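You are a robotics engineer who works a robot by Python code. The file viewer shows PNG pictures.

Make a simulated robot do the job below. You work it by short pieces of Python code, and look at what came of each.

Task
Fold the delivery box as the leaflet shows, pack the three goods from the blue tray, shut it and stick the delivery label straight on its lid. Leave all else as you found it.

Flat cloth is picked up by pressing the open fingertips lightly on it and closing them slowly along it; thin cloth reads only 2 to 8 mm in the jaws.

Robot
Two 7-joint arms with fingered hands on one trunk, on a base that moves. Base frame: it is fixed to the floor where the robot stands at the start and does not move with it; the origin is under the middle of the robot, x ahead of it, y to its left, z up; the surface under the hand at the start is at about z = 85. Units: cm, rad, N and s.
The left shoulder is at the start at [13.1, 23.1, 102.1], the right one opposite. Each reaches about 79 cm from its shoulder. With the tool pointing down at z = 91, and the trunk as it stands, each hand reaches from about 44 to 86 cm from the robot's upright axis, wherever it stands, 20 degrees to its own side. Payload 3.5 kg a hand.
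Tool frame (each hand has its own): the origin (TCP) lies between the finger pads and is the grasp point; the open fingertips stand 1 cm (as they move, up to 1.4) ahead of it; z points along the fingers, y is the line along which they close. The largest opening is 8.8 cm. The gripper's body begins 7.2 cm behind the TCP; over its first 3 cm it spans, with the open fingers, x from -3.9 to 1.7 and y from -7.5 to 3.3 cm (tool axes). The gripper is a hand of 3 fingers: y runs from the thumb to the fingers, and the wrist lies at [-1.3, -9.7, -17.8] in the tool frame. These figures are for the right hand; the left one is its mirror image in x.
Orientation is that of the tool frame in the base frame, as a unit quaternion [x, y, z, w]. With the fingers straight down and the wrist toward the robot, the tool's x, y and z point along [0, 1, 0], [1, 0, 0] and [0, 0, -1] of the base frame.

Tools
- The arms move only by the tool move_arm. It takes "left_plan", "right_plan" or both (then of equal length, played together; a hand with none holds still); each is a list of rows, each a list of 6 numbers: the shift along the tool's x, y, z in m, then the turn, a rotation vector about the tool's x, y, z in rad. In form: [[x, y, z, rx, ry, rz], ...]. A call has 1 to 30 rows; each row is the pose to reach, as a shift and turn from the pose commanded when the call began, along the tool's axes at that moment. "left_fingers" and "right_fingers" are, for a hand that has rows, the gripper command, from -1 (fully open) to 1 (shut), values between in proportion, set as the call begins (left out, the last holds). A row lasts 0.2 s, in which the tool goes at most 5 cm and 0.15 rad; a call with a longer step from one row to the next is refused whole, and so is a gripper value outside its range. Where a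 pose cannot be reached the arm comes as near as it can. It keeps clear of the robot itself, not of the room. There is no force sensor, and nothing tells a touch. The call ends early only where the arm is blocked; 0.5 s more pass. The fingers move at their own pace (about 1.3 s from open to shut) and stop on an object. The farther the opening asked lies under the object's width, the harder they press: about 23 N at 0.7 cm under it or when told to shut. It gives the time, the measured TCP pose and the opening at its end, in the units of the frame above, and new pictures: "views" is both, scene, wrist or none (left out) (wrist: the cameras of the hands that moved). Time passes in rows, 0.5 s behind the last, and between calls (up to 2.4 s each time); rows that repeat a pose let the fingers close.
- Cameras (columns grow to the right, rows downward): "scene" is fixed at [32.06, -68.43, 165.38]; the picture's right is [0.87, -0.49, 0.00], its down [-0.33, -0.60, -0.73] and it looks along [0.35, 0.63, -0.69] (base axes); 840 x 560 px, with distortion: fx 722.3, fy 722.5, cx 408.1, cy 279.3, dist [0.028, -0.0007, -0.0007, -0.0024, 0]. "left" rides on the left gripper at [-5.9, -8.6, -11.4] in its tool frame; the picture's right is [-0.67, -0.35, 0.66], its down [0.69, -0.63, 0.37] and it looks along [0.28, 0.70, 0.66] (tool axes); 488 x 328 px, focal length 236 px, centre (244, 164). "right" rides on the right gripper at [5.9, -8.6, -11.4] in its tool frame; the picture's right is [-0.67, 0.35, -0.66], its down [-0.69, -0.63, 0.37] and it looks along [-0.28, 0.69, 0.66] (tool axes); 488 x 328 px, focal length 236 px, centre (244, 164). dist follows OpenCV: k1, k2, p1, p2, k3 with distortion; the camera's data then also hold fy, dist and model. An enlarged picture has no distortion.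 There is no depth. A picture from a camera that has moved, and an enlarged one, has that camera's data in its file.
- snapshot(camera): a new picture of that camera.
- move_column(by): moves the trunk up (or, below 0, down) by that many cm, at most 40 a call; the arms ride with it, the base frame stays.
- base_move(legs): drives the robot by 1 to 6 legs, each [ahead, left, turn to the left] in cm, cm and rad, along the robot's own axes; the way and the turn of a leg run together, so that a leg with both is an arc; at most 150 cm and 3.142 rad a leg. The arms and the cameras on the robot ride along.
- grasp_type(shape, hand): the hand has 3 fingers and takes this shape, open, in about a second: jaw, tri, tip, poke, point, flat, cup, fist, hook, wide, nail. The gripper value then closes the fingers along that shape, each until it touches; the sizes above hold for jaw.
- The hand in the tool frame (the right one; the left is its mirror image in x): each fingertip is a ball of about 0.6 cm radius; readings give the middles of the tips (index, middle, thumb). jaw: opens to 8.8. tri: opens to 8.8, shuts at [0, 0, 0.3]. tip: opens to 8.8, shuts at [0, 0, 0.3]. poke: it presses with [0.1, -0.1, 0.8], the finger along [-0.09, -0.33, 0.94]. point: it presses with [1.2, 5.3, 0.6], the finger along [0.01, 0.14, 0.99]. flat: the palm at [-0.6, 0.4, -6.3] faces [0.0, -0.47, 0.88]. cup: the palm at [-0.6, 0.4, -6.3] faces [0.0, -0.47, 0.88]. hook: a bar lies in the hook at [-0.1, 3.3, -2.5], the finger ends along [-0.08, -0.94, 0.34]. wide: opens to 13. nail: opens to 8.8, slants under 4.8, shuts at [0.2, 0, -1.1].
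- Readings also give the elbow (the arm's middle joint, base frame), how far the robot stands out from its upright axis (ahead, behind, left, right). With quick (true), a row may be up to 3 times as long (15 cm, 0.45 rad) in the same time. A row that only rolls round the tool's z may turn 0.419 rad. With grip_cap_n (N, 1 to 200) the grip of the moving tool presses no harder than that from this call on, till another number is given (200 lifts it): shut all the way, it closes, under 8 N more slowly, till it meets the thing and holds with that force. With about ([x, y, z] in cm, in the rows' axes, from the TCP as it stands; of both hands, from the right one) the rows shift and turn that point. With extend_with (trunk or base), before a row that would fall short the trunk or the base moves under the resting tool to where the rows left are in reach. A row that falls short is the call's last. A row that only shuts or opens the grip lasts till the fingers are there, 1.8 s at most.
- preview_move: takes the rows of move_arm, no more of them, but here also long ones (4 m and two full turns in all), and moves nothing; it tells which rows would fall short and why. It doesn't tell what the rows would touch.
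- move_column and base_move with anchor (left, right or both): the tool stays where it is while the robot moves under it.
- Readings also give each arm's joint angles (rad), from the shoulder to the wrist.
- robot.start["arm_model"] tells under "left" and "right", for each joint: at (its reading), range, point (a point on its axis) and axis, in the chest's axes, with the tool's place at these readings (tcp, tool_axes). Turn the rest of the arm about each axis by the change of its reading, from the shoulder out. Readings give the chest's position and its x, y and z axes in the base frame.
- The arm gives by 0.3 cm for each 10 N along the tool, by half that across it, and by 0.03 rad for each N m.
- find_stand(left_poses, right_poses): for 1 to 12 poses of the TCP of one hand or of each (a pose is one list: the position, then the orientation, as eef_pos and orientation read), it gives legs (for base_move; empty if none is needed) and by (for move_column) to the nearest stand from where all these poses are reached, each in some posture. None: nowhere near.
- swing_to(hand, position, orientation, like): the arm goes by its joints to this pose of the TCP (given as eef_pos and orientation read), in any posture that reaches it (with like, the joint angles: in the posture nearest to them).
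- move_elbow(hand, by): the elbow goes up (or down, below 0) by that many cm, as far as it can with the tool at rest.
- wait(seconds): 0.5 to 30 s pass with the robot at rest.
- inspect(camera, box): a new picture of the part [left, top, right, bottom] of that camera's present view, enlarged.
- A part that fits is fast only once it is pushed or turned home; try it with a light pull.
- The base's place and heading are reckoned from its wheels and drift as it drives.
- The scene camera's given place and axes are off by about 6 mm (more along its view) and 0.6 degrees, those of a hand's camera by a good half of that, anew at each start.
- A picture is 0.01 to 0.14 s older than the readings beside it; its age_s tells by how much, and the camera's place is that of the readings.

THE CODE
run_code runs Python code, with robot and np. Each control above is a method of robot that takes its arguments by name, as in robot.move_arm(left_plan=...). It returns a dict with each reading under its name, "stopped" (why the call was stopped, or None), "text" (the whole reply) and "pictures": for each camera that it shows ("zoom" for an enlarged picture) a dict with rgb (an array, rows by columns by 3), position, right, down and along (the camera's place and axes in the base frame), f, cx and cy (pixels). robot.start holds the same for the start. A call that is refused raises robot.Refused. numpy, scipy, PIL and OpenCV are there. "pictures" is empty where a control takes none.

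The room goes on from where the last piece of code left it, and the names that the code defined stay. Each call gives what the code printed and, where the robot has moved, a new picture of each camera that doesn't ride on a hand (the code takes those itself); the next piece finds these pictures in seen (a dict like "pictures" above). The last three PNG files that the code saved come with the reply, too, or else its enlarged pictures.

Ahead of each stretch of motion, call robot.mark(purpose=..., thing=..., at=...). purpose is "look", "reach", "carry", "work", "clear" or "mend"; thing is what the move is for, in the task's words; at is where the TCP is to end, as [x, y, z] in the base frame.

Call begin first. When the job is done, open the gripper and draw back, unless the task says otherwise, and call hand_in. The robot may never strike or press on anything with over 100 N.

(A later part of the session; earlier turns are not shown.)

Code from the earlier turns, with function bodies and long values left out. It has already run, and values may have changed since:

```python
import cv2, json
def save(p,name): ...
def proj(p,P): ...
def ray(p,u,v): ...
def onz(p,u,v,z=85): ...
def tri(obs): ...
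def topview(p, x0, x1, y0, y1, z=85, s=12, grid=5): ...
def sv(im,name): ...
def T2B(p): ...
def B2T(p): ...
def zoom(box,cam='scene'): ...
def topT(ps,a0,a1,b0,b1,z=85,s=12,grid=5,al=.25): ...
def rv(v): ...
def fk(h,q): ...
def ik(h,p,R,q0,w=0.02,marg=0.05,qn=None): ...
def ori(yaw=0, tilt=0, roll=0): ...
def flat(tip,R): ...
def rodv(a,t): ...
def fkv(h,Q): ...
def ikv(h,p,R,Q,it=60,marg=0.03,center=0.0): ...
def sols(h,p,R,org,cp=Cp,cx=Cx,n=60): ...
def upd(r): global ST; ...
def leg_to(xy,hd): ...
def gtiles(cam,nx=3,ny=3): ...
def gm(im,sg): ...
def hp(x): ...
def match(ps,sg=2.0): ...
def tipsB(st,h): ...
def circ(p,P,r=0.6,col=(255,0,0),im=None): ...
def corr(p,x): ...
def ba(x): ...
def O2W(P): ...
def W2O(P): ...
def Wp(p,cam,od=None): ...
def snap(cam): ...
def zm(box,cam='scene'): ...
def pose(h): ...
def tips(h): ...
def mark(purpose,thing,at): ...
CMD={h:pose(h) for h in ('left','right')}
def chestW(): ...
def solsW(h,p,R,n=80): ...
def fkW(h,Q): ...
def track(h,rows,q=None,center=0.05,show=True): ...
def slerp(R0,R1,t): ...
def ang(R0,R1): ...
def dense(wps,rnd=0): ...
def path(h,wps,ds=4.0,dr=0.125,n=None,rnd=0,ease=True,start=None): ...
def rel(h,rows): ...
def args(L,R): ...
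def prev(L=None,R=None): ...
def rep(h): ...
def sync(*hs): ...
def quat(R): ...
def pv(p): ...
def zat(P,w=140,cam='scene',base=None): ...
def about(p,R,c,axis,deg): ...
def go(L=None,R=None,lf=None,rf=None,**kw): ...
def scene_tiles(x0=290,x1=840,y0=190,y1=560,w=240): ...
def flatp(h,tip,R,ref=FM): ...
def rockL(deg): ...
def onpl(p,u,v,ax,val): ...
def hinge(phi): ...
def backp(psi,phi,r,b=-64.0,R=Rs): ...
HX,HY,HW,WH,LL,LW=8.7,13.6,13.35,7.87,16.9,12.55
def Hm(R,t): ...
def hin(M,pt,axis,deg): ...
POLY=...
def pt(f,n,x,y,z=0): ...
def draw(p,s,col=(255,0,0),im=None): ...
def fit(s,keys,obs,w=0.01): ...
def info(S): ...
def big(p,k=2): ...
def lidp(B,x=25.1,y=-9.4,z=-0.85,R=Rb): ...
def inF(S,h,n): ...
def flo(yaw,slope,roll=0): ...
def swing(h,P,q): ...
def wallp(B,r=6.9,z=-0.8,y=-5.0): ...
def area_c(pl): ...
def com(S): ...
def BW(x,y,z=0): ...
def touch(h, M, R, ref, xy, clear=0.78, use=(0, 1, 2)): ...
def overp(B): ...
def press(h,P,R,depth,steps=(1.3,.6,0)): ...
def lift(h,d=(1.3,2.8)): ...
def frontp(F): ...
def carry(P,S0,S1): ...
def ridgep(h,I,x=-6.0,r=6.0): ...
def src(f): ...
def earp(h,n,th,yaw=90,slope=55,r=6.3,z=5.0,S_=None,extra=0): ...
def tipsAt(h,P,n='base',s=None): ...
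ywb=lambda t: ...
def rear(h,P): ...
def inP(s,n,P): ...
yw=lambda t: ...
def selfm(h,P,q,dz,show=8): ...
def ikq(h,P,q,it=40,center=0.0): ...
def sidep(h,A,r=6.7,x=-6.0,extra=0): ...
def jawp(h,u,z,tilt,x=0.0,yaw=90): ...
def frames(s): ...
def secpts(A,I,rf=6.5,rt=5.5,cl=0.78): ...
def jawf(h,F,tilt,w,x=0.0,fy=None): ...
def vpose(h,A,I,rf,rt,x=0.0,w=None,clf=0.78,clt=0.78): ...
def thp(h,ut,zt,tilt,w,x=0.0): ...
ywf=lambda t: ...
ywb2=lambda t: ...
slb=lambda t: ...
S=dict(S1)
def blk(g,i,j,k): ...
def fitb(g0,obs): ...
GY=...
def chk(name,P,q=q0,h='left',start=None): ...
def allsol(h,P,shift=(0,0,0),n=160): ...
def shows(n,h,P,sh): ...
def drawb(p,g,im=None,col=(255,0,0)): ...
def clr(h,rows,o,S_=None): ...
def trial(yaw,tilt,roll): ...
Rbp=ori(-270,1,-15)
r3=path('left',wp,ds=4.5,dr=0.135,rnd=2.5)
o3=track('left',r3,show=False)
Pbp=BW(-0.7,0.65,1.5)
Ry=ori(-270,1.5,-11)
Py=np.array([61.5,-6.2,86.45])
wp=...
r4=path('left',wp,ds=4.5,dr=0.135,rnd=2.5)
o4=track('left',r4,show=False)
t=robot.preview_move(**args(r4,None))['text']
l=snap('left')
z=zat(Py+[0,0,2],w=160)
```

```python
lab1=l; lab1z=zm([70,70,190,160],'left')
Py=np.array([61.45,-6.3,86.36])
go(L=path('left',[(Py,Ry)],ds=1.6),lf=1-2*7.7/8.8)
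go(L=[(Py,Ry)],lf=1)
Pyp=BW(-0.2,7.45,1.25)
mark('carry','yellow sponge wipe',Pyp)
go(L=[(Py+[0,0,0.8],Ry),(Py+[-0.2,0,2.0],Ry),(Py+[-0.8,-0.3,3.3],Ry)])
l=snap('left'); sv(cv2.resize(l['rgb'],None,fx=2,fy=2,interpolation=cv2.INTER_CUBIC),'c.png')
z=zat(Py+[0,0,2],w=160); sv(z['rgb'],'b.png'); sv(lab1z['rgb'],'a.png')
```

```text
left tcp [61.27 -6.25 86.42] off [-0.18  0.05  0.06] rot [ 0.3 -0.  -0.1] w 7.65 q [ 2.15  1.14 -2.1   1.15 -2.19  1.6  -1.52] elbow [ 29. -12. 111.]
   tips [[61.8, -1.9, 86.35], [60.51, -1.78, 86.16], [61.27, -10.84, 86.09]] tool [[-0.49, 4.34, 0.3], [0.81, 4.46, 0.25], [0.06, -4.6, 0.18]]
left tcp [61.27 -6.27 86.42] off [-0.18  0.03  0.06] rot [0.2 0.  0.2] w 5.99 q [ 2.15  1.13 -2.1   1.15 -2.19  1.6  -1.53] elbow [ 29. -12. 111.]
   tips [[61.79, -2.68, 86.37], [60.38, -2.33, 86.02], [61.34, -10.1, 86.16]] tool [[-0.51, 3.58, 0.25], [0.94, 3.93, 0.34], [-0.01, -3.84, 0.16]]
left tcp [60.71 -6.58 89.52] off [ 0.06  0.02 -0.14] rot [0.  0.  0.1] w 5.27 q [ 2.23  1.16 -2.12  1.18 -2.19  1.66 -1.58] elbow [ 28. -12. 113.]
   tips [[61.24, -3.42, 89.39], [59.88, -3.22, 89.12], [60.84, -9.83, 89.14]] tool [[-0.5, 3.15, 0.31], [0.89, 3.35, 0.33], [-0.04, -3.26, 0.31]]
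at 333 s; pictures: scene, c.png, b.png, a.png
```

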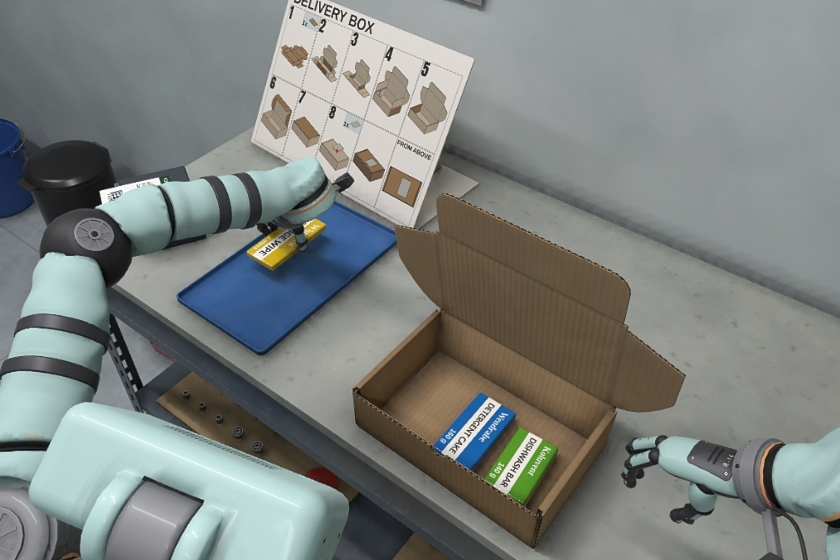

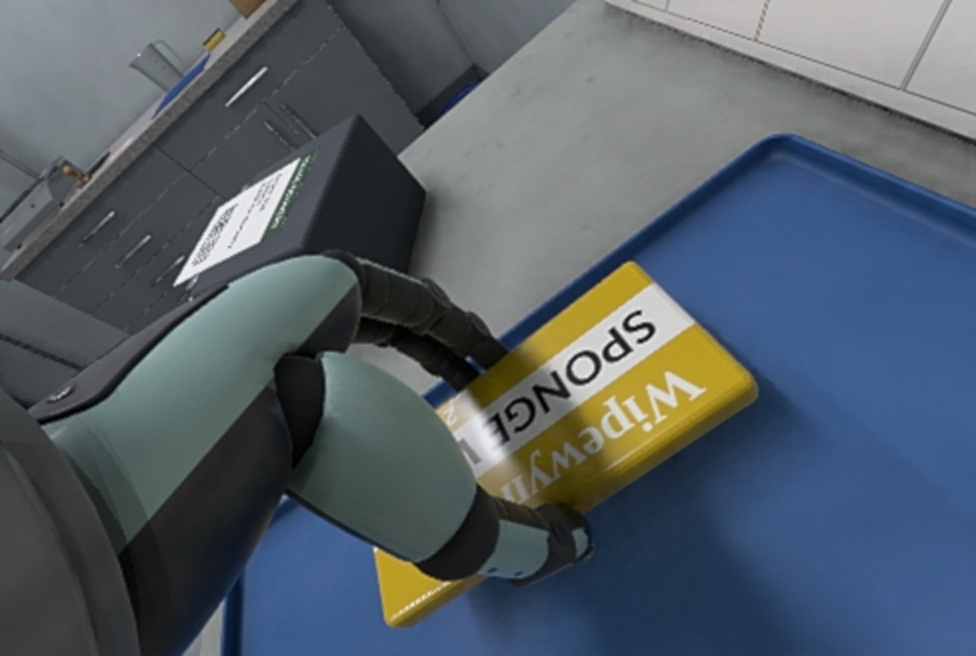

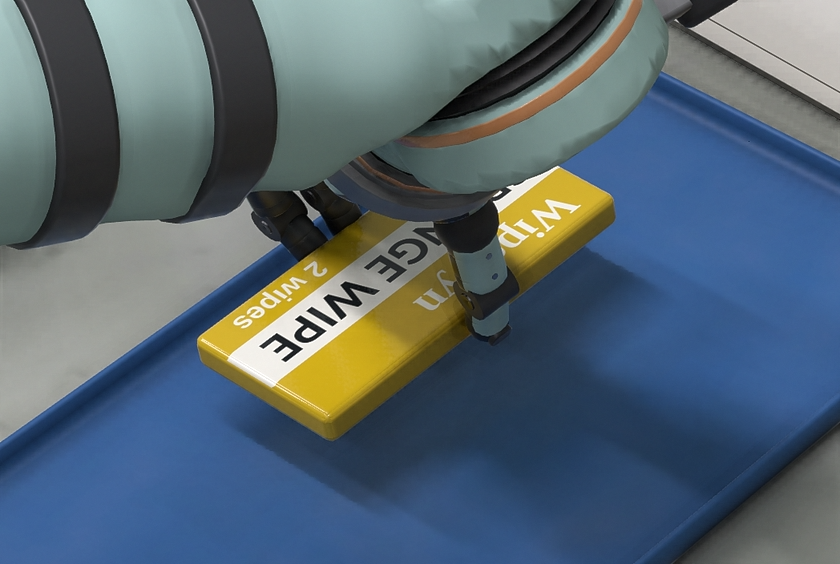

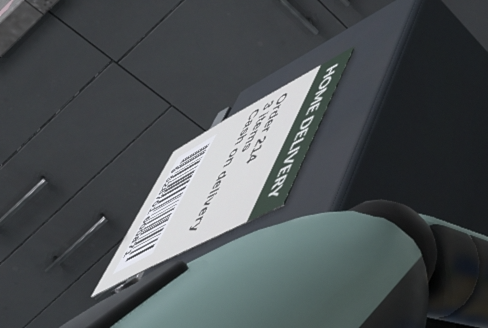

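```python
lab2=l; lab2z=zm([70,60,190,160],'left')
Pyp=BW(-0.3,7.35,1.3)
wp=[(np.array([54,-11,95.5]),Ry),(np.array([49.3,-22,97.4]),Ry),(BW(-1.5,9.0,12.0),Ry),(BW(-1.0,7.2,8.0),Ry),(Pyp+[-0.1,-0.05,3.0],Ry)]
r3=path('left',wp,ds=4.4,dr=0.135,rnd=2.0); o3=track('left',r3,show=False); print(clr('left',r3,o3))
print([np.round(inP(S,'base',r[0]),1).tolist() for r in r3[-6:]])
t=robot.preview_move(**args(r3,None))['text']; print(t)
assert t.startswith('every')
go(L=r3)
l=snap('left'); sv(cv2.resize(draw(l,S),None,fx=2,fy=2,interpolation=cv2.INTER_CUBIC),'c.png')
z=zat(BW(0,4,5),w=260); sv(z['rgb'],'b.png')
```

```text
[(9.1, 'DL', 'wrist'), (8.9, 'DL', 'wrist'), (8.3, 'DL', 'cam'), (5.2, 'DL', 'cam'), (3.4, 'DL', 'cam'), (3.4, 'DL', 'cam'), (2.8, 'DL', 'cam'), (2.4, 'D', 'cam'), (2.4, 'T', 'cam'), (2.4, 'T', 'cam'), (2.4, 'D', 'cam'), (1.6, 'SL', 'fing'), (0.9, 'SL', 'fing')]
[[-1.6, 19.3, 12.1], [-1.6, 15.2, 12.1], [-1.5, 11.1, 12.0], [-1.2, 8.0, 9.8], [-0.7, 7.3, 5.9], [-0.4, 7.3, 4.3]]
every row is in reach
left fingertips at the last pose, as now bent (base frame): [[63.0, -16.3, 89.4], [61.7, -16.8, 89.1], [65.1, -22.5, 89.1]]
left tcp [ 50.41 -43.21  89.59] off [-0.19 -0.01  0.12] rot [0.  0.  0.1] w 5.27 q [ 2.39  0.56 -1.91  1.46 -2.13  2.18 -1.08] elbow [ 32. -30. 116.]
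   tips [[50.99, -39.95, 89.4], [49.56, -39.93, 89.21], [50.53, -46.46, 89.21]] tool [[-0.54, 3.25, 0.39], [0.9, 3.27, 0.3], [-0.04, -3.26, 0.31]]
at 337 s; pictures: scene, c.png, b.png
```

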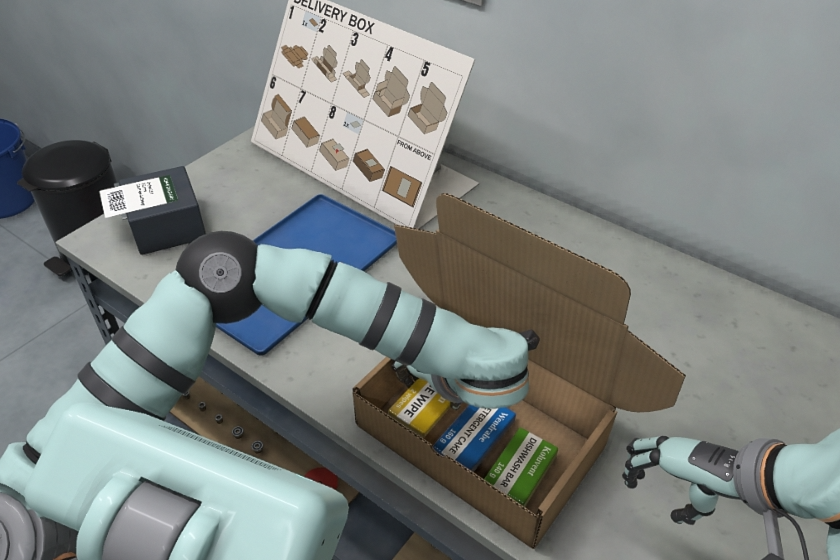

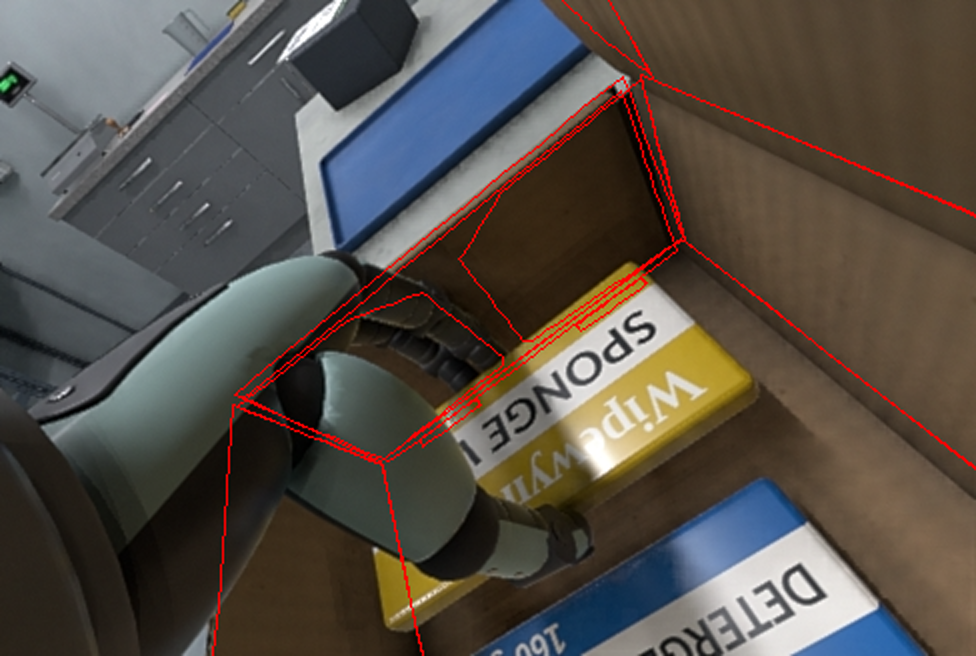

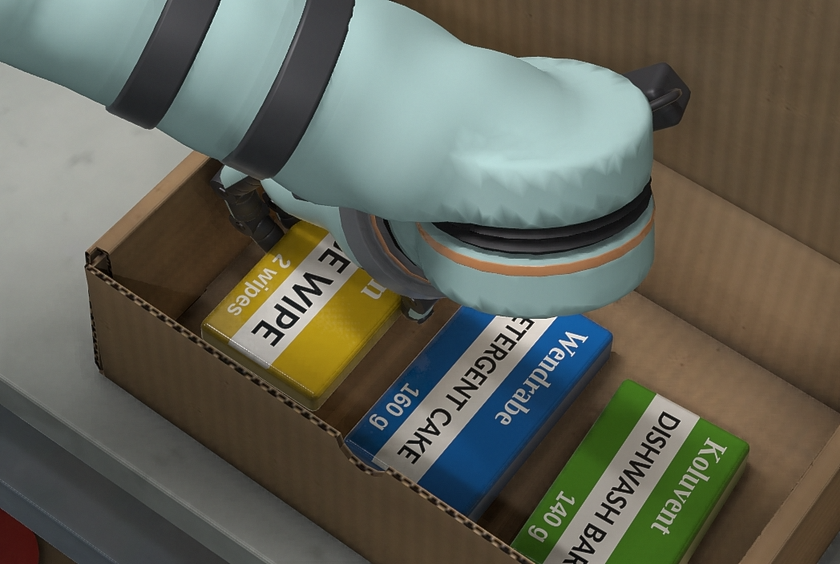

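```python
Pyp=np.array([50.75,-43.25,86.33])
go(L=path('left',[(Pyp,Ry)],ds=1.4))
mark('clear','yellow sponge wipe',Pyp+[0,0,11])
go(L=[(Pyp,Ry)],lf=1-2*6.2/8.8)
l=snap('left'); sv(cv2.resize(l['rgb'],None,fx=2,fy=2,interpolation=cv2.INTER_CUBIC),'c.png')
z=zat(BW(0,4,5),w=260); sv(z['rgb'],'b.png')
```

```text
left tcp [ 50.63 -43.13  86.42] off [-0.12  0.12  0.09] rot [0.1 0.2 0.1] w 5.27 q [ 2.32  0.55 -1.91  1.46 -2.15  2.13 -1.01] elbow [ 33. -30. 114.]
   tips [[51.22, -39.87, 86.23], [49.78, -39.85, 86.04], [50.76, -46.38, 86.04]] tool [[-0.54, 3.25, 0.39], [0.9, 3.27, 0.3], [-0.04, -3.26, 0.31]]
left tcp [ 50.66 -43.18  86.4 ] off [-0.09  0.07  0.07] rot [0.2 0.  0.2] w 6.33 q [ 2.32  0.55 -1.91  1.46 -2.15  2.13 -1.01] elbow [ 33. -30. 114.]
   tips [[51.18, -39.6, 86.22], [49.82, -39.44, 86.04], [50.75, -47.04, 85.95]] tool [[-0.49, 3.57, 0.38], [0.88, 3.74, 0.3], [0.0, -3.87, 0.35]]
at 339 s; pictures: scene, c.png, b.png
```

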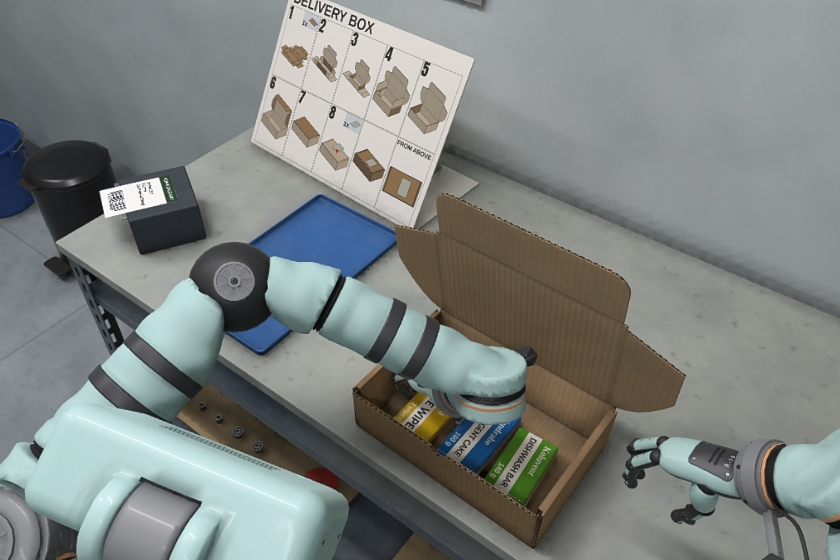

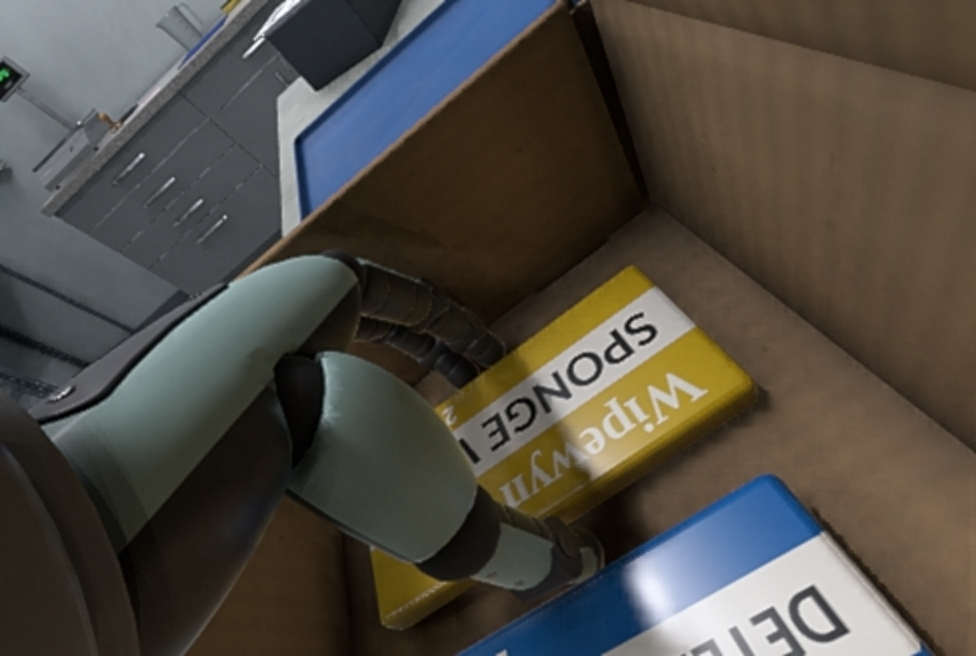

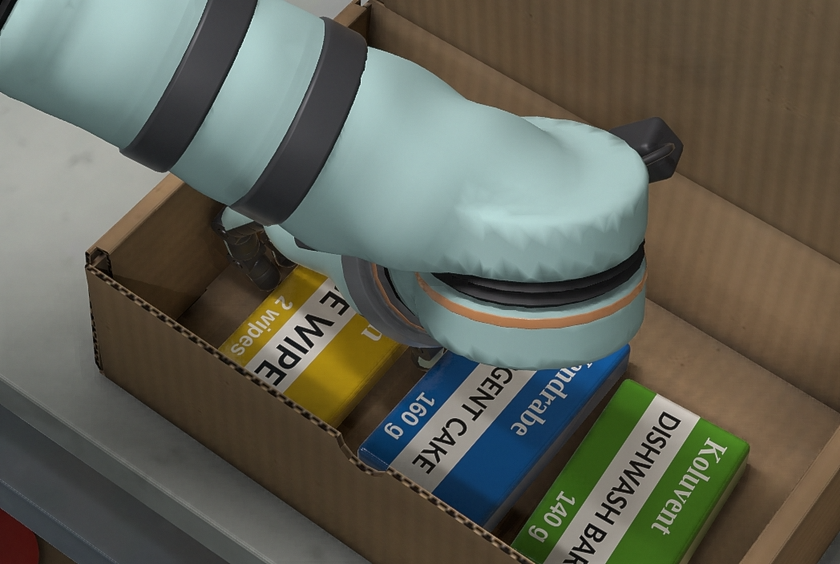

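```python
print(HX,WH,LL,LW,HY,HW); print({k:POLY[k] for k in ('D','T','DL','F')})
S['b']=-50.85
def flapP(h,phi,phh,pitch,s=12.0,r=5.5,back=0.0,S_=None):
    g=1 if h=='left' else -1; M=frames(S_ or S)['D']; d=np.radians
    er=lambda a:np.array([0,g*np.cos(d(a)),np.sin(d(a))]); n=lambda a:np.array([0,-g*np.sin(d(a)),np.cos(d(a))])
    P=np.array([HX+WH+s,g*LW,0])+r*er(phi)-0.09*n(phi)
    y=n(phh); z=-np.cos(d(pitch))*er(phh)-np.sin(d(pitch))*np.array([1,0,0]); R=M[:3,:3]@np.c_[np.cross(y,z),y,z]
    return M[:3,:3]@P+M[:3,3]-(0.3+back)*R[:,2],R
for pitch in (15,35,55):
  for h in ('left','right'):
    print('==',h,pitch)
    st=flapP(h,0,28,pitch,r=10)
    if h=='left':
        wp=[(Pyp+[-0.1,-0.1,3],Ry),(BW(-1.8,7.5,12),Ry),(BW(-3,22,14),ori(-250,-5,-12)),(BW(-2,27,17),slerp(ori(-250,-5,-12),st[1],0.6)),st]
    else: wp=[st]
    rows=path(h,wp,rnd=2); o=track(h,rows,show=False); Q=np.array([x[0] for x in o])
    print(len(rows),'appr end',np.round(Q[-1],2),'max',np.round(np.abs(Q).max(0),2),'err %.2f'%max(x[1] for x in o),min(clr(h,rows,o)[3:]))
    arc=[flapP(h,p,28+p*(125-28)/155,pitch) for p in np.linspace(0,155,14)]
    o2=track(h,arc,q=Q[-1],show=4)
```

```text
8.7 7.87 16.9 12.55 13.6 13.35
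{'D': [(16.57, -12.55), (16.57, 12.55), (33.47, 12.55), (33.47, -12.55)], 'T': [(33.47, -12.1), (33.47, 12.1), (39.07, 12.1), (40.87, 10.3), (40.87, -10.3), (39.07, -12.1)], 'DL': [(16.8, 12.55), (17.5, 14.4), (19.2, 16.3), (21.3, 17.9), (23.9, 19.55), (30.3, 19.55), (32.8, 12.55)], 'F': [(-8.7, -13.35), (-8.7, 13.35), (-16.57, 13.35), (-16.57, -13.35)]}
== left 15
24 appr end [ 1.88  1.13 -1.4   0.72 -0.8   2.13 -0.66] max [2.6  1.28 2.06 1.61 2.1  2.47 1.25] err 0.00 (1.6, 'T', 'cam')
0 [ 1.88  1.13 -1.35  0.88 -0.7   1.9  -0.5 ] err 0.00 elbow [ 29. -11. 107.] wrist [ 58. -13. 111.]
4 [ 1.7   1.56 -1.22  1.8  -0.25  0.67  0.09] err 0.00 elbow [ 20.  -2. 108.] wrist [ 44. -17. 109.]
8 [ 2.2   1.52 -1.75  2.25  0.1  -0.5   0.57] err 0.00 elbow [ 20.  -5. 113.] wrist [ 35. -28. 107.]
12 [ 2.16  1.07 -1.57  2.17  0.74 -1.56  0.83] err 0.00 elbow [ 30. -14. 113.] wrist [ 35. -42. 107.]
13 [ 2.15  0.96 -1.53  2.07  0.85 -1.76  0.9 ] err 0.00 elbow [ 31. -17. 112.] wrist [ 36. -45. 107.]
== right 15
16 appr end [ 1.74  1.12 -1.03  0.81 -1.    2.05 -0.49] max [1.92 1.47 1.33 1.58 1.03 2.05 1.71] err 0.00 (5.7, 'DR', 'fing')
0 [ 1.73  1.09 -1.    0.94 -0.93  1.86 -0.34] err 0.00 elbow [ 30. -92. 104.] wrist [ 58. -89. 111.]
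4 [ 1.42  1.47 -0.83  1.82 -0.61  0.66  0.41] err 0.00 elbow [  21. -101.  104.] wrist [ 44. -84. 109.]
8 [ 2.53  1.42 -2.13  2.25 -0.09 -0.59  0.91] err 0.00 elbow [ 21. -96. 117.] wrist [ 35. -73. 107.]
12 [ 2.33  1.01 -1.76  2.14  0.77 -1.55  0.96] err 0.00 elbow [ 29. -86. 116.] wrist [ 35. -60. 107.]
13 [ 2.3   0.9  -1.7   2.04  0.91 -1.74  1.02] err 0.00 elbow [ 31. -84. 116.] wrist [ 36. -57. 107.]
== left 35
23 appr end [ 2.04  1.05 -1.51  0.61 -1.09  2.28 -0.52] max [2.6  1.23 2.06 1.6  2.1  2.5  1.2 ] err 0.00 (1.6, 'T', 'cam')
0 [ 2.03  1.05 -1.43  0.77 -1.    2.06 -0.3 ] err 0.00 elbow [ 30. -14. 110.] wrist [ 58. -16. 116.]
4 [ 1.9   1.49 -1.28  1.68 -0.76  0.94  0.68] err 0.00 elbow [ 21.  -4. 110.] wrist [ 46. -19. 114.]
8 [ 2.26  1.49 -1.64  2.11 -2.05  0.46  2.57] err 0.00 elbow [ 20.  -5. 114.] wrist [ 38. -28. 113.]
12 [ 2.09  1.12 -1.32  2.07 -2.83  1.4   2.97] err 0.00 elbow [ 29. -13. 112.] wrist [ 36. -41. 113.]
13 [ 2.15  1.03 -1.36  1.96 -2.83  1.52  2.97] err 0.86 elbow [ 30. -15. 113.] wrist [ 38. -43. 114.]
== right 35
14 appr end [ 1.96  1.07 -1.25  0.71 -1.22  2.2  -0.36] max [1.96 1.46 1.33 1.57 1.22 2.2  1.7 ] err 0.00 (5.2, 'DR', 'fing')
0 [ 1.94  1.05 -1.19  0.83 -1.15  2.02 -0.18] err 0.00 elbow [ 31. -90. 108.] wrist [ 58. -86. 116.]
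4 [ 1.72  1.43 -1.02  1.7  -0.96  0.97  0.84] err 0.00 elbow [ 23. -99. 107.] wrist [ 46. -83. 114.]
8 [ 2.    1.44 -1.31  2.11 -2.13  0.64  2.51] err 0.00 elbow [ 23. -98. 111.] wrist [ 38. -73. 113.]
12 [ 2.15  1.08 -1.38  2.05 -2.83  1.41  2.97] err 0.83 elbow [ 30. -89. 113.] wrist [ 36. -61. 113.]
13 [ 2.18  0.99 -1.38  1.94 -2.83  1.55  2.97] err 1.01 elbow [ 31. -86. 114.] wrist [ 38. -59. 114.]
== left 55
22 appr end [ 2.19  0.79 -1.9   0.21 -1.48  2.83 -0.87] max [2.6  1.15 2.06 1.61 2.1  2.83 1.2 ] err 0.26 (1.6, 'T', 'cam')
0 [ 2.19  0.66 -1.96  0.1  -1.46  2.83 -0.89] err 1.84 elbow [ 34. -25. 111.] wrist [ 60. -20. 121.]
4 [ 2.22  0.63 -2.54  0.06 -0.57  2.59 -0.21] err 8.04 elbow [ 34. -25. 111.] wrist [ 60. -21. 122.]
8 [ 2.31  0.51 -2.54  0.06 -0.45  2.17  0.62] err 13.61 elbow [ 34. -29. 113.] wrist [ 59. -29. 125.]
12 [ 2.41  0.29 -2.54  0.06 -0.72  1.78  1.58] err 14.06 elbow [ 32. -37. 114.] wrist [ 56. -43. 128.]
13 [ 2.42  0.23 -2.54  0.06 -0.84  1.72  1.81] err 13.29 elbow [ 32. -38. 113.] wrist [ 56. -46. 127.]
== right 55
13 appr end [ 2.17  0.85 -1.63  0.36 -1.52  2.62 -0.59] max [2.17 1.45 1.63 1.55 1.52 2.62 1.69] err 0.00 (4.4, 'DR', 'fing')
0 [ 2.16  0.87 -1.49  0.55 -1.4   2.36 -0.26] err 0.00 elbow [ 33. -83. 112.] wrist [ 60. -82. 121.]
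4 [ 1.96  1.3  -1.17  1.48 -1.17  1.37  0.98] err 0.00 elbow [ 26. -95. 110.] wrist [ 49. -80. 119.]
8 [ 2.07  1.35 -1.28  1.87 -1.62  0.92  2.11] err 0.00 elbow [ 25. -96. 112.] wrist [ 42. -73. 118.]
12 [ 2.14  1.1  -1.29  1.87 -2.35  1.28  2.91] err 0.00 elbow [ 29. -90. 113.] wrist [ 40. -63. 118.]
13 [ 2.1   1.01 -1.22  1.82 -2.51  1.46  2.94] err 0.00 elbow [ 31. -88. 112.] wrist [ 40. -61. 118.]
at 339 s; pictures: none, as the robot has not moved
```

```python
def tuckP(h,psi,psh,p,y,r=5.9,back=0.0,S_=None):
    g=1 if h=='left' else -1; M=frames(S_ or S)['D']; d=np.radians
    er=lambda a:np.array([np.cos(d(a)),0,np.sin(d(a))]); n=lambda a:np.array([-np.sin(d(a)),0,np.cos(d(a))])
    P=np.array([HX+WH+LL,y,0])+r*er(psi)-0.09*n(psi)
    ty=-n(psh); z=-np.cos(d(p))*er(psh)-g*np.sin(d(p))*np.array([0,1,0]); R=M[:3,:3]@np.c_[np.cross(ty,z),ty,z]
    return M[:3,:3]@P+M[:3,3]-(0.3+back)*R[:,2],R
for p_,y_ in ((0,0),(20,-3),(35,-6),(50,-9),(70,-10)):
    h='right'; print('==',p_,y_)
    st=tuckP(h,0,25,p_,y_,r=9.5)
    wp=[(np.array([47,-70,108]),slerp(CMD[h][1],st[1],0.4)),(st[0]+[-3,-2,0],st[1]),st]
    rows=path(h,wp,rnd=2); o=track(h,rows,show=False); Q=np.array([x[0] for x in o])
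    print(len(rows),'appr end',np.round(Q[-1],2),'max',np.round(np.abs(Q).max(0),2),'err %.2f'%max(x[1] for x in o))
    arc=[tuckP(h,a,25+a*(88-25)/118,p_,y_) for a in np.linspace(0,118,13)]
    o2=track(h,arc,q=Q[-1],show=4)
```

```text
== 0 0
14 appr end [ 2.94  0.6  -2.54  1.15 -0.47  0.69  2.97] max [2.94 1.63 2.54 1.95 1.34 1.32 2.97] err 12.84
0 [ 2.94  0.68 -2.15  1.54  1.64 -1.09  1.89] err 0.06 elbow [ 21. -75. 129.] wrist [ 38. -52. 125.]
4 [ 2.58  0.82 -1.7   1.94  1.15 -1.79  2.42] err 0.00 elbow [ 28. -80. 122.] wrist [ 33. -52. 116.]
8 [ 2.13  0.75 -1.5   2.07  0.7  -2.3   2.56] err 0.00 elbow [ 34. -80. 111.] wrist [ 32. -52. 105.]
12 [ 1.79  0.65 -1.48  1.9  -0.07 -2.2   2.44] err 0.00 elbow [ 35. -80. 100.] wrist [ 36. -52.  94.]
== 20 -3
13 appr end [ 2.67  1.04 -1.73  1.67  1.46 -1.02  1.81] max [2.94 1.64 2.47 1.91 1.48 1.33 2.97] err 10.85
0 [ 2.56  1.05 -1.67  1.74  1.34 -1.06  1.9 ] err 0.00 elbow [ 26. -86. 121.] wrist [ 39. -61. 124.]
4 [ 2.25  1.11 -1.41  2.1   0.78 -1.41  2.25] err 0.00 elbow [ 28. -89. 115.] wrist [ 34. -61. 115.]
8 [ 1.86  1.03 -1.29  2.23  0.17 -1.62  2.31] err 0.00 elbow [ 31. -90. 106.] wrist [ 33. -61. 105.]
12 [ 1.57  0.92 -1.3   2.04 -0.55 -1.54  2.37] err 0.00 elbow [ 32. -89.  97.] wrist [ 38. -61.  94.]
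== 35 -6
13 appr end [ 2.64  1.22 -1.8   1.75  1.35 -0.65  1.78] max [2.94 1.63 2.44 1.89 1.39 1.34 2.97] err 9.12
0 [ 2.5   1.24 -1.71  1.81  1.19 -0.68  1.89] err 0.00 elbow [ 24. -91. 119.] wrist [ 41. -68. 122.]
4 [ 2.07  1.31 -1.31  2.13  0.5  -0.95  2.25] err 0.00 elbow [ 26. -95. 112.] wrist [ 36. -68. 114.]
8 [ 1.61  1.22 -1.08  2.23 -0.17 -1.07  2.33] err 0.00 elbow [ 27. -96. 103.] wrist [ 36. -68. 104.]
12 [ 1.28  1.03 -0.95  2.03 -1.   -0.96  2.51] err 0.00 elbow [ 28. -94.  93.] wrist [ 40. -68.  95.]
== 50 -9
13 appr end [ 2.87  1.26 -2.26  1.75  0.41 -0.07  2.62] max [2.94 1.62 2.33 1.86 1.01 1.35 2.97] err 1.62
0 [ 2.66  1.32 -2.07  1.81  0.48 -0.16  2.48] err 0.00 elbow [ 21. -93. 120.] wrist [ 43. -75. 119.]
4 [ 1.85  1.44 -1.18  2.07  0.09 -0.5   2.44] err 0.00 elbow [ 23. -98. 109.] wrist [ 39. -75. 112.]
8 [ 1.2   1.19 -0.62  2.11 -0.55 -0.46  2.38] err 0.00 elbow [ 24. -98.  96.] wrist [ 39. -75. 103.]
12 [ 0.86  0.32  0.03  1.89 -1.26  0.49  1.71] err 0.00 elbow [ 23. -81.  76.] wrist [ 43. -75.  95.]
== 70 -10
14 appr end [ 2.16  1.4  -1.48  1.71  0.28  0.08  2.55] max [2.16 1.59 1.48 1.82 1.   1.37 2.71] err 0.00
0 [ 1.96  1.39 -1.31  1.74  0.34  0.05  2.4 ] err 0.00 elbow [ 24. -97. 110.] wrist [ 46. -78. 114.]
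4 [ 1.33  1.23 -0.6   1.88  0.24 -0.    1.95] err 0.00 elbow [ 25. -98.  99.] wrist [ 43. -78. 109.]
8 [ 1.06  0.97 -0.35  1.86 -0.03  0.26  1.54] err 0.00 elbow [ 25. -95.  89.] wrist [ 44. -78. 102.]
12 [ 1.02  0.76 -0.28  1.63 -0.29  0.75  1.1 ] err 0.00 elbow [ 26. -91.  85.] wrist [ 49. -78.  96.]
at 339 s; pictures: none, as the robot has not moved
```

```python
for p_,y_ in ((85,-10.3),(95,-10.3),(105,-10.3)):
    h='right'; print('==',p_,y_)
    st=tuckP(h,0,12,p_,y_,r=5.2,back=4.5)
    wp=[(np.array([51,-70,106]),slerp(CMD[h][1],st[1],0.55)),st]
    rows=path(h,wp,rnd=2); o=track(h,rows,show=False); Q=np.array([x[0] for x in o])
    print(len(rows),'appr end',np.round(Q[-1],2),'max',np.round(np.abs(Q).max(0),2),'err %.2f'%max(x[1] for x in o),min(clr(h,rows,o)))
    arc=[tuckP(h,a,12+a*(103-12)/118,p_,y_,r=5.2) for a in np.linspace(0,118,13)]
    o2=track(h,arc,q=Q[-1],show=4,center=0.01)
    print(robot.preview_move(**args(None,rows+arc))['text'])
```

```text
== 85 -10.3
15 appr end [ 1.87  1.45 -1.31  1.65  0.41  0.35  2.49] max [1.93 1.49 1.34 1.65 1.   1.39 2.51] err 0.00 (3.9, 'DR', 'fing')
0 [ 1.85  1.35 -1.24  1.68  0.49  0.2   2.44] err 0.00 elbow [ 25. -97. 108.] wrist [ 48. -79. 112.]
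4 [ 1.33  1.16 -0.65  1.72  0.34  0.34  1.82] err 0.00 elbow [ 26. -97.  97.] wrist [ 47. -79. 106.]
8 [ 1.2   0.96 -0.51  1.56  0.01  0.8   1.32] err 0.00 elbow [ 27. -94.  92.] wrist [ 51. -79. 100.]
12 [ 1.3   0.79 -0.51  1.2  -0.38  1.44  0.77] err 0.00 elbow [ 30. -89.  91.] wrist [ 57. -79.  98.]
every row is in reach
right fingertips at the last pose, as now bent (base frame): [[71.8, -35.6, 108.7], [73.1, -35.2, 109.3], [74.1, -34.8, 104.0]]
== 95 -10.3
16 appr end [ 1.67  1.38 -1.13  1.61  0.59  0.44  2.27] max [1.92 1.46 1.34 1.61 1.   1.39 2.32] err 0.00 (3.7, 'DR', 'fing')
0 [ 1.66  1.28 -1.06  1.65  0.68  0.29  2.21] err 0.00 elbow [ 26. -97. 104.] wrist [ 49. -79. 109.]
4 [ 1.39  1.14 -0.77  1.61  0.46  0.6   1.67] err 0.00 elbow [ 27. -96.  98.] wrist [ 50. -79. 104.]
8 [ 1.35  0.98 -0.71  1.4   0.07  1.1   1.23] err 0.00 elbow [ 29. -93.  95.] wrist [ 54. -79. 100.]
12 [ 1.47  0.8  -0.72  0.99 -0.4   1.74  0.7 ] err 0.00 elbow [ 32. -87.  95.] wrist [ 60. -79.  99.]
every row is in reach
right fingertips at the last pose, as now bent (base frame): [[71.8, -35.7, 108.7], [73.1, -35.0, 109.3], [74.1, -34.8, 104.0]]
== 105 -10.3
16 appr end [ 1.54  1.29 -1.03  1.57  0.71  0.57  2.12] max [1.92 1.46 1.33 1.57 0.99 1.41 2.19] err 0.00 (3.0, 'DR', 'palm')
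0 [ 1.55  1.2  -0.97  1.61  0.81  0.42  2.05] err 0.00 elbow [ 27. -96. 102.] wrist [ 50. -78. 106.]
4 [ 1.44  1.08 -0.87  1.49  0.46  0.85  1.63] err 0.00 elbow [ 29. -94.  98.] wrist [ 52. -78. 102.]
8 [ 1.46  0.92 -0.83  1.21  0.02  1.39  1.23] err 0.00 elbow [ 31. -90.  96.] wrist [ 57. -78. 100.]
12 [ 1.62  0.71 -0.85  0.71 -0.55  2.11  0.62] err 0.00 elbow [ 34. -84.  98.] wrist [ 62. -78. 100.]
every row is in reach
right fingertips at the last pose, as now bent (base frame): [[71.9, -35.8, 108.7], [73.0, -34.9, 109.2], [74.2, -34.8, 104.0]]
at 339 s; pictures: scene
```

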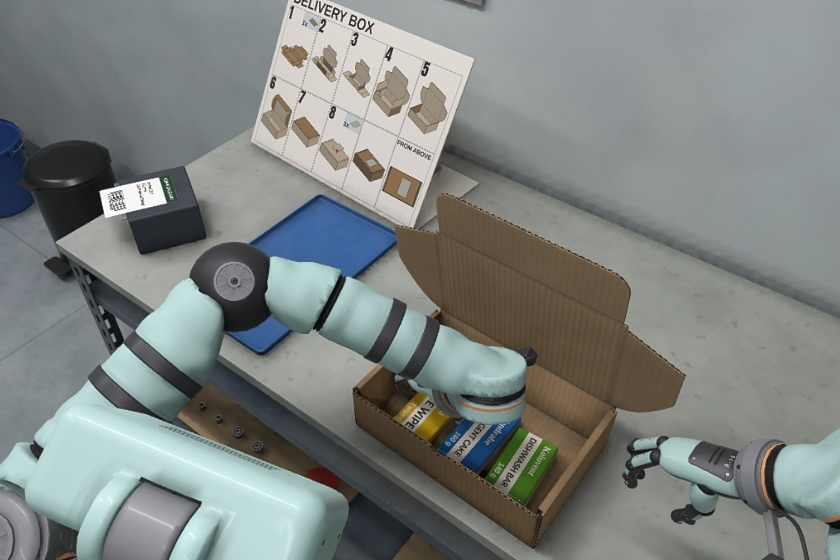

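```python
stL=flapP('left',0,25,25,s=11,r=11)
mid=ori(-245,-5,-12)
wpL=[(Pyp+[-0.1,-0.15,3],Ry),(BW(-2.0,7.5,11.6),Ry),(BW(-3.5,20,13.5),mid),(BW(-1.0,25,17),slerp(mid,stL[1],0.6)),stL]
rowsL=path('left',wpL,rnd=2,ds=4.2,dr=0.135); oL=track('left',rowsL,show=3); print(clr('left',rowsL,oL))
stR=tuckP('right',0,12,83,-10.4,r=5.1,back=4.8)
wpR=[(np.array([51,-70,106]),slerp(CMD['right'][1],stR[1],0.55)),stR]
rowsR=path('right',wpR,rnd=2,n=len(rowsL)); oR=track('right',rowsR,show=6); print(min(clr('right',rowsR,oR)))
print(len(rowsL)); prev(L=rowsL,R=rowsR)
```

```text
0 [ 2.37  0.54 -1.94  1.44 -2.1   2.13 -1.06] err 0.00 elbow [ 32. -30. 116.] wrist [ 46. -54. 106.]
3 [ 2.57  0.71 -2.    1.52 -2.    2.25 -1.12] err 0.00 elbow [ 29. -26. 121.] wrist [ 45. -49. 115.]
6 [ 2.57  0.97 -2.03  1.52 -1.95  2.32 -1.06] err 0.00 elbow [ 27. -19. 121.] wrist [ 48. -38. 118.]
9 [ 2.48  1.06 -1.97  1.31 -1.79  2.39 -1.12] err 0.00 elbow [ 27. -16. 119.] wrist [ 52. -30. 120.]
12 [ 2.37  1.14 -1.89  1.12 -1.62  2.47 -1.14] err 0.00 elbow [ 27. -13. 117.] wrist [ 54. -22. 121.]
15 [ 2.22  1.15 -1.79  0.89 -1.42  2.52 -1.09] err 0.00 elbow [ 28. -12. 114.] wrist [ 56. -14. 119.]
18 [ 2.05  1.05 -1.64  0.58 -1.2   2.52 -0.96] err 0.00 elbow [ 31. -14. 110.] wrist [ 59. -10. 115.]
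20 [ 1.98  1.01 -1.53  0.47 -1.08  2.45 -0.82] err 0.00 elbow [ 31. -15. 108.] wrist [ 59.  -9. 113.]
[(0.7, 'SL', 'fing'), (2.7, 'D', 'cam'), (2.8, 'T', 'cam'), (2.2, 'T', 'cam'), (1.8, 'T', 'cam'), (1.8, 'T', 'cam'), (3.3, 'T', 'cam'), (4.1, 'T', 'wrist'), (4.9, 'T', 'wrist'), (6.1, 'DL', 'cam'), (6.1, 'DL', 'thumb'), (6.2, 'DL', 'thumb'), (6.6, 'DL', 'thumb'), (7.3, 'DL', 'thumb'), (7.6, 'DL', 'thumb'), (7.2, 'DL', 'thumb'), (7.0, 'DL', 'thumb'), (7.1, 'DL', 'thumb'), (7.2, 'DL', 'thumb'), (6.8, 'DL', 'fing'), (6.3, 'DL', 'fing')]
0 [ 1.93  1.46 -1.34  1.57 -1.01  1.39  1.8 ] err 0.00 elbow [ 23. -99. 110.] wrist [ 48. -86. 114.]
6 [ 1.82  1.47 -1.25  1.49 -0.69  1.24  2.04] err 0.00 elbow [ 23. -99. 108.] wrist [ 49. -89. 113.]
12 [ 1.78  1.49 -1.25  1.55 -0.3   0.91  2.32] err 0.00 elbow [  22. -100.  108.] wrist [ 48. -89. 111.]
18 [ 1.91  1.48 -1.37  1.63  0.22  0.47  2.51] err 0.00 elbow [ 22. -99. 110.] wrist [ 47. -85. 112.]
20 [ 1.95  1.47 -1.41  1.65  0.42  0.35  2.48] err 0.00 elbow [ 22. -99. 110.] wrist [ 47. -84. 113.]
(3.9, 'DR', 'fing')
21
every row is in reach
left fingertips at the last pose, as now bent (base frame): [[62.6, -4.3, 102.9], [62.7, -4.8, 104.2], [67.6, 1.1, 104.5]]
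right fingertips at the last pose, as now bent (base frame): [[80.0, -37.4, 116.6], [80.6, -37.3, 115.2], [75.7, -39.4, 114.2]]
at 339 s; pictures: scene
```

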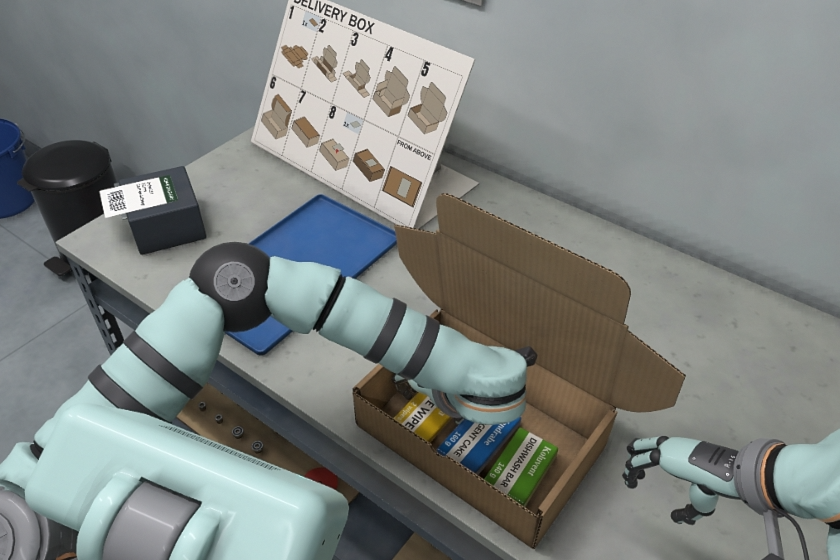

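```python
stL=flapP('left',0,28,25,s=11,r=10.6)
wpL=[(Pyp+[-0.1,-0.15,3],Ry),(BW(-2.6,7.5,11.6),Ry),(BW(-4.5,20,13.5),mid),(BW(-1.5,25,17),slerp(mid,stL[1],0.6)),stL]
rowsL=path('left',wpL,rnd=2,ds=4.2,dr=0.135); oL=track('left',rowsL,show=False); print(clr('left',rowsL,oL)[:8])
rowsR=path('right',wpR,rnd=2,n=len(rowsL))
mark('reach','lid tuck and lid flaps of the box',stR[0])
go(L=rowsL,R=rowsR)
l=snap('left'); sv(cv2.resize(draw(l,S),None,fx=2,fy=2,interpolation=cv2.INTER_CUBIC),'c.png')
r=snap('right'); sv(cv2.resize(draw(r,S),None,fx=2,fy=2,interpolation=cv2.INTER_CUBIC),'b.png')
z=zat(BW(2,0,15),w=400); sv(draw(z,S),'a.png')
```

```text
[(0.7, 'SL', 'fing'), (2.8, 'SL', 'fing'), (3.4, 'T', 'cam'), (2.9, 'T', 'cam'), (2.6, 'T', 'cam'), (2.8, 'T', 'cam'), (3.9, 'T', 'cam'), (4.7, 'DL', 'cam')]
left tcp [ 58.2  -27.43 103.98] off [-0.18  0.03 -0.02] rot [-0.2  0.1 -0.1] w 6.33 q [ 1.96  1.14 -1.47  0.74 -0.9   2.15 -0.56] elbow [ 29. -11. 108.]
   tips [[55.13, -29.36, 102.8], [55.13, -29.75, 104.17], [61.69, -25.91, 104.38]] tool [[-0.53, 3.75, 0.46], [0.88, 3.74, 0.3], [-0.02, -3.81, 0.34]]
right tcp [ 56.57 -66.11 115.22] off [ 0.05  0.2  -0.11] rot [-0.4 -0.1  0. ] w 3.93 q [ 1.81  1.46 -1.2   1.67  0.13  0.31  2.76] elbow [ 22. -99. 108.]
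   tips [[58.8, -65.71, 116.58], [59.41, -65.97, 115.11], [54.11, -65.95, 114.26]] tool [[0.5, 2.57, 0.34], [-1.11, 2.6, 0.28], [0.03, -2.64, 0.17]]
at 344 s; pictures: scene, c.png, b.png, a.png
```

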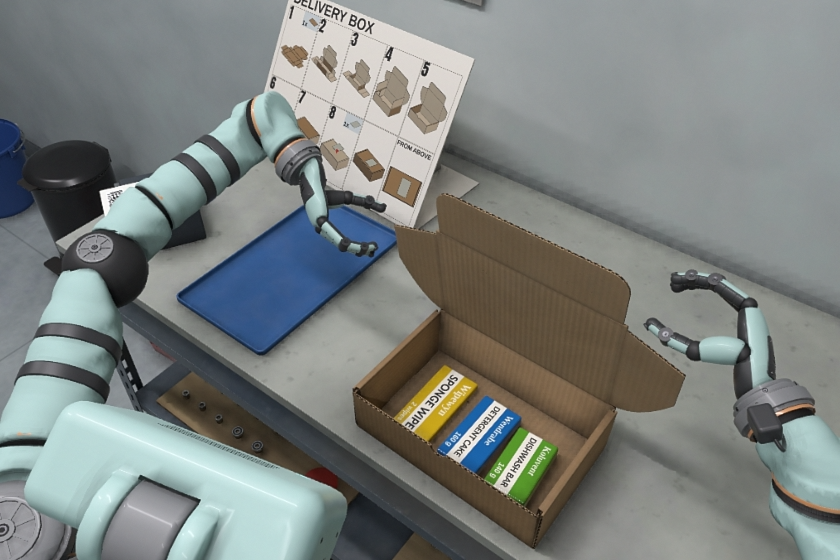

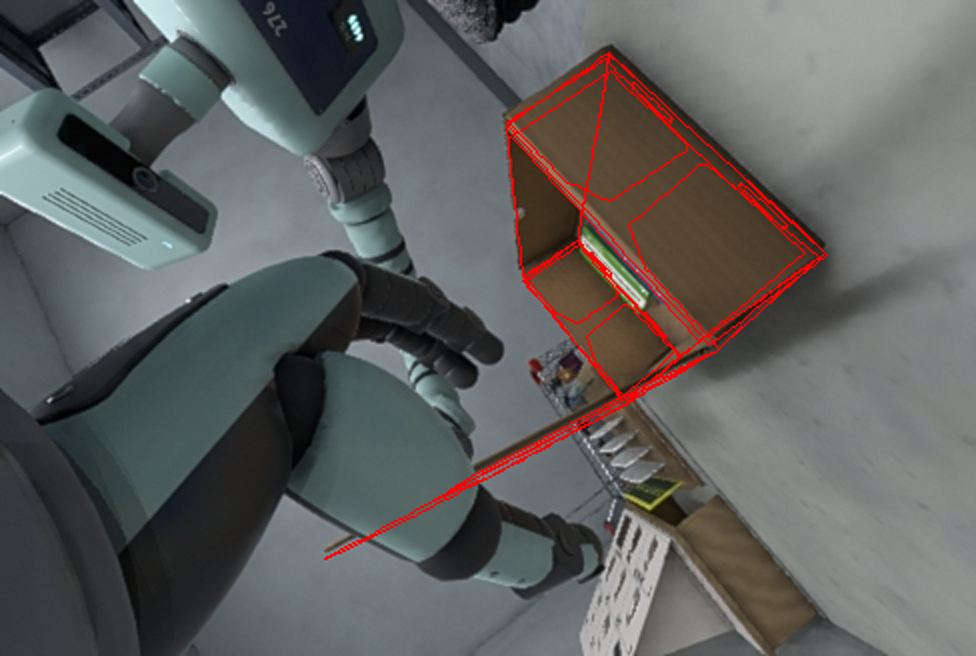

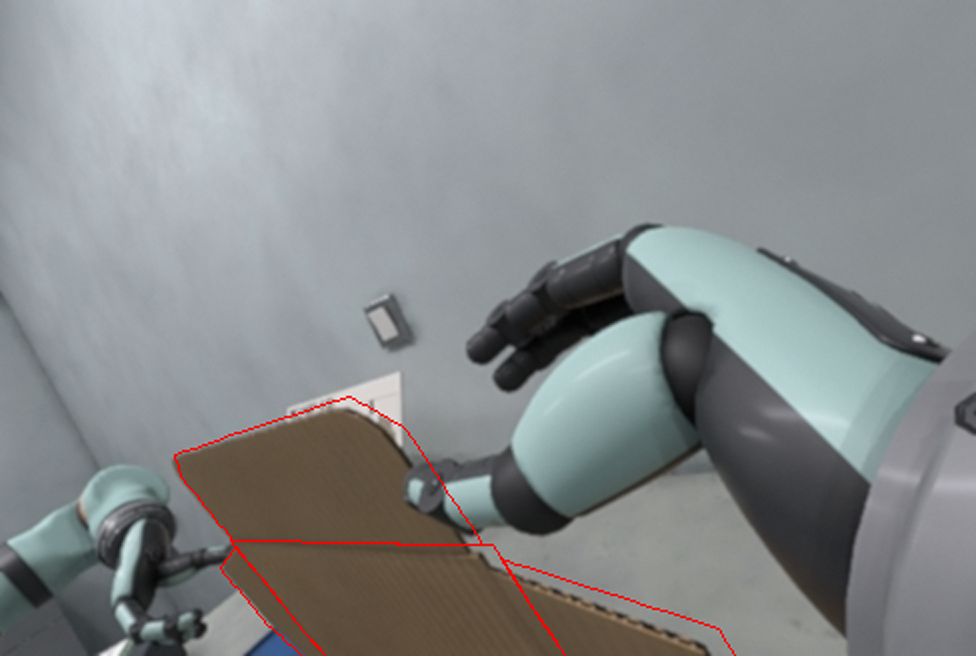

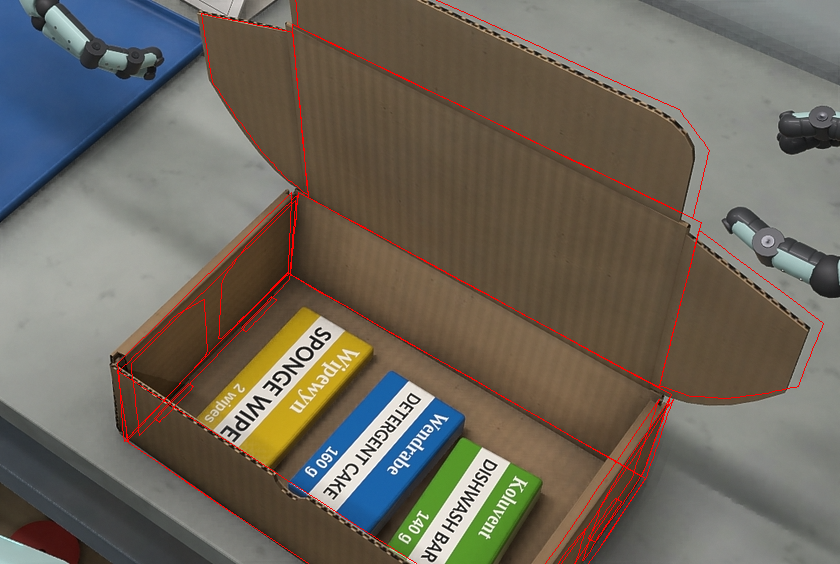

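```python
zl=zm([150,10,430,290],'left'); zr=zm([70,185,380,328],'right'); zs=zat(BW(2,0,14),w=420)
def grid(im,step=50):
    im=im.copy()
    for x in range(0,im.shape[1],step):
        for y in range(0,im.shape[0],step): cv2.drawMarker(im,(x,y),(0,255,255),cv2.MARKER_CROSS,5,1)
    return im
sv(cv2.resize(zl['rgb'],None,fx=3,fy=3,interpolation=cv2.INTER_CUBIC),'a.png'); sv(cv2.resize(zr['rgb'],None,fx=3,fy=3,interpolation=cv2.INTER_CUBIC),'b.png'); sv(cv2.resize(zs['rgb'],None,fx=2,fy=2,interpolation=cv2.INTER_CUBIC),'c.png')
print(zl['rgb'].shape,zr['rgb'].shape,zs['rgb'].shape, POLY['SL'])
```

```text
(328, 488, 3) (328, 488, 3) (564, 840, 3) [(-8.8, 13.6), (-8.8, 21.65), (8.8, 21.65), (8.8, 13.6)]
at 344 s; pictures: a.png, b.png, c.png
```

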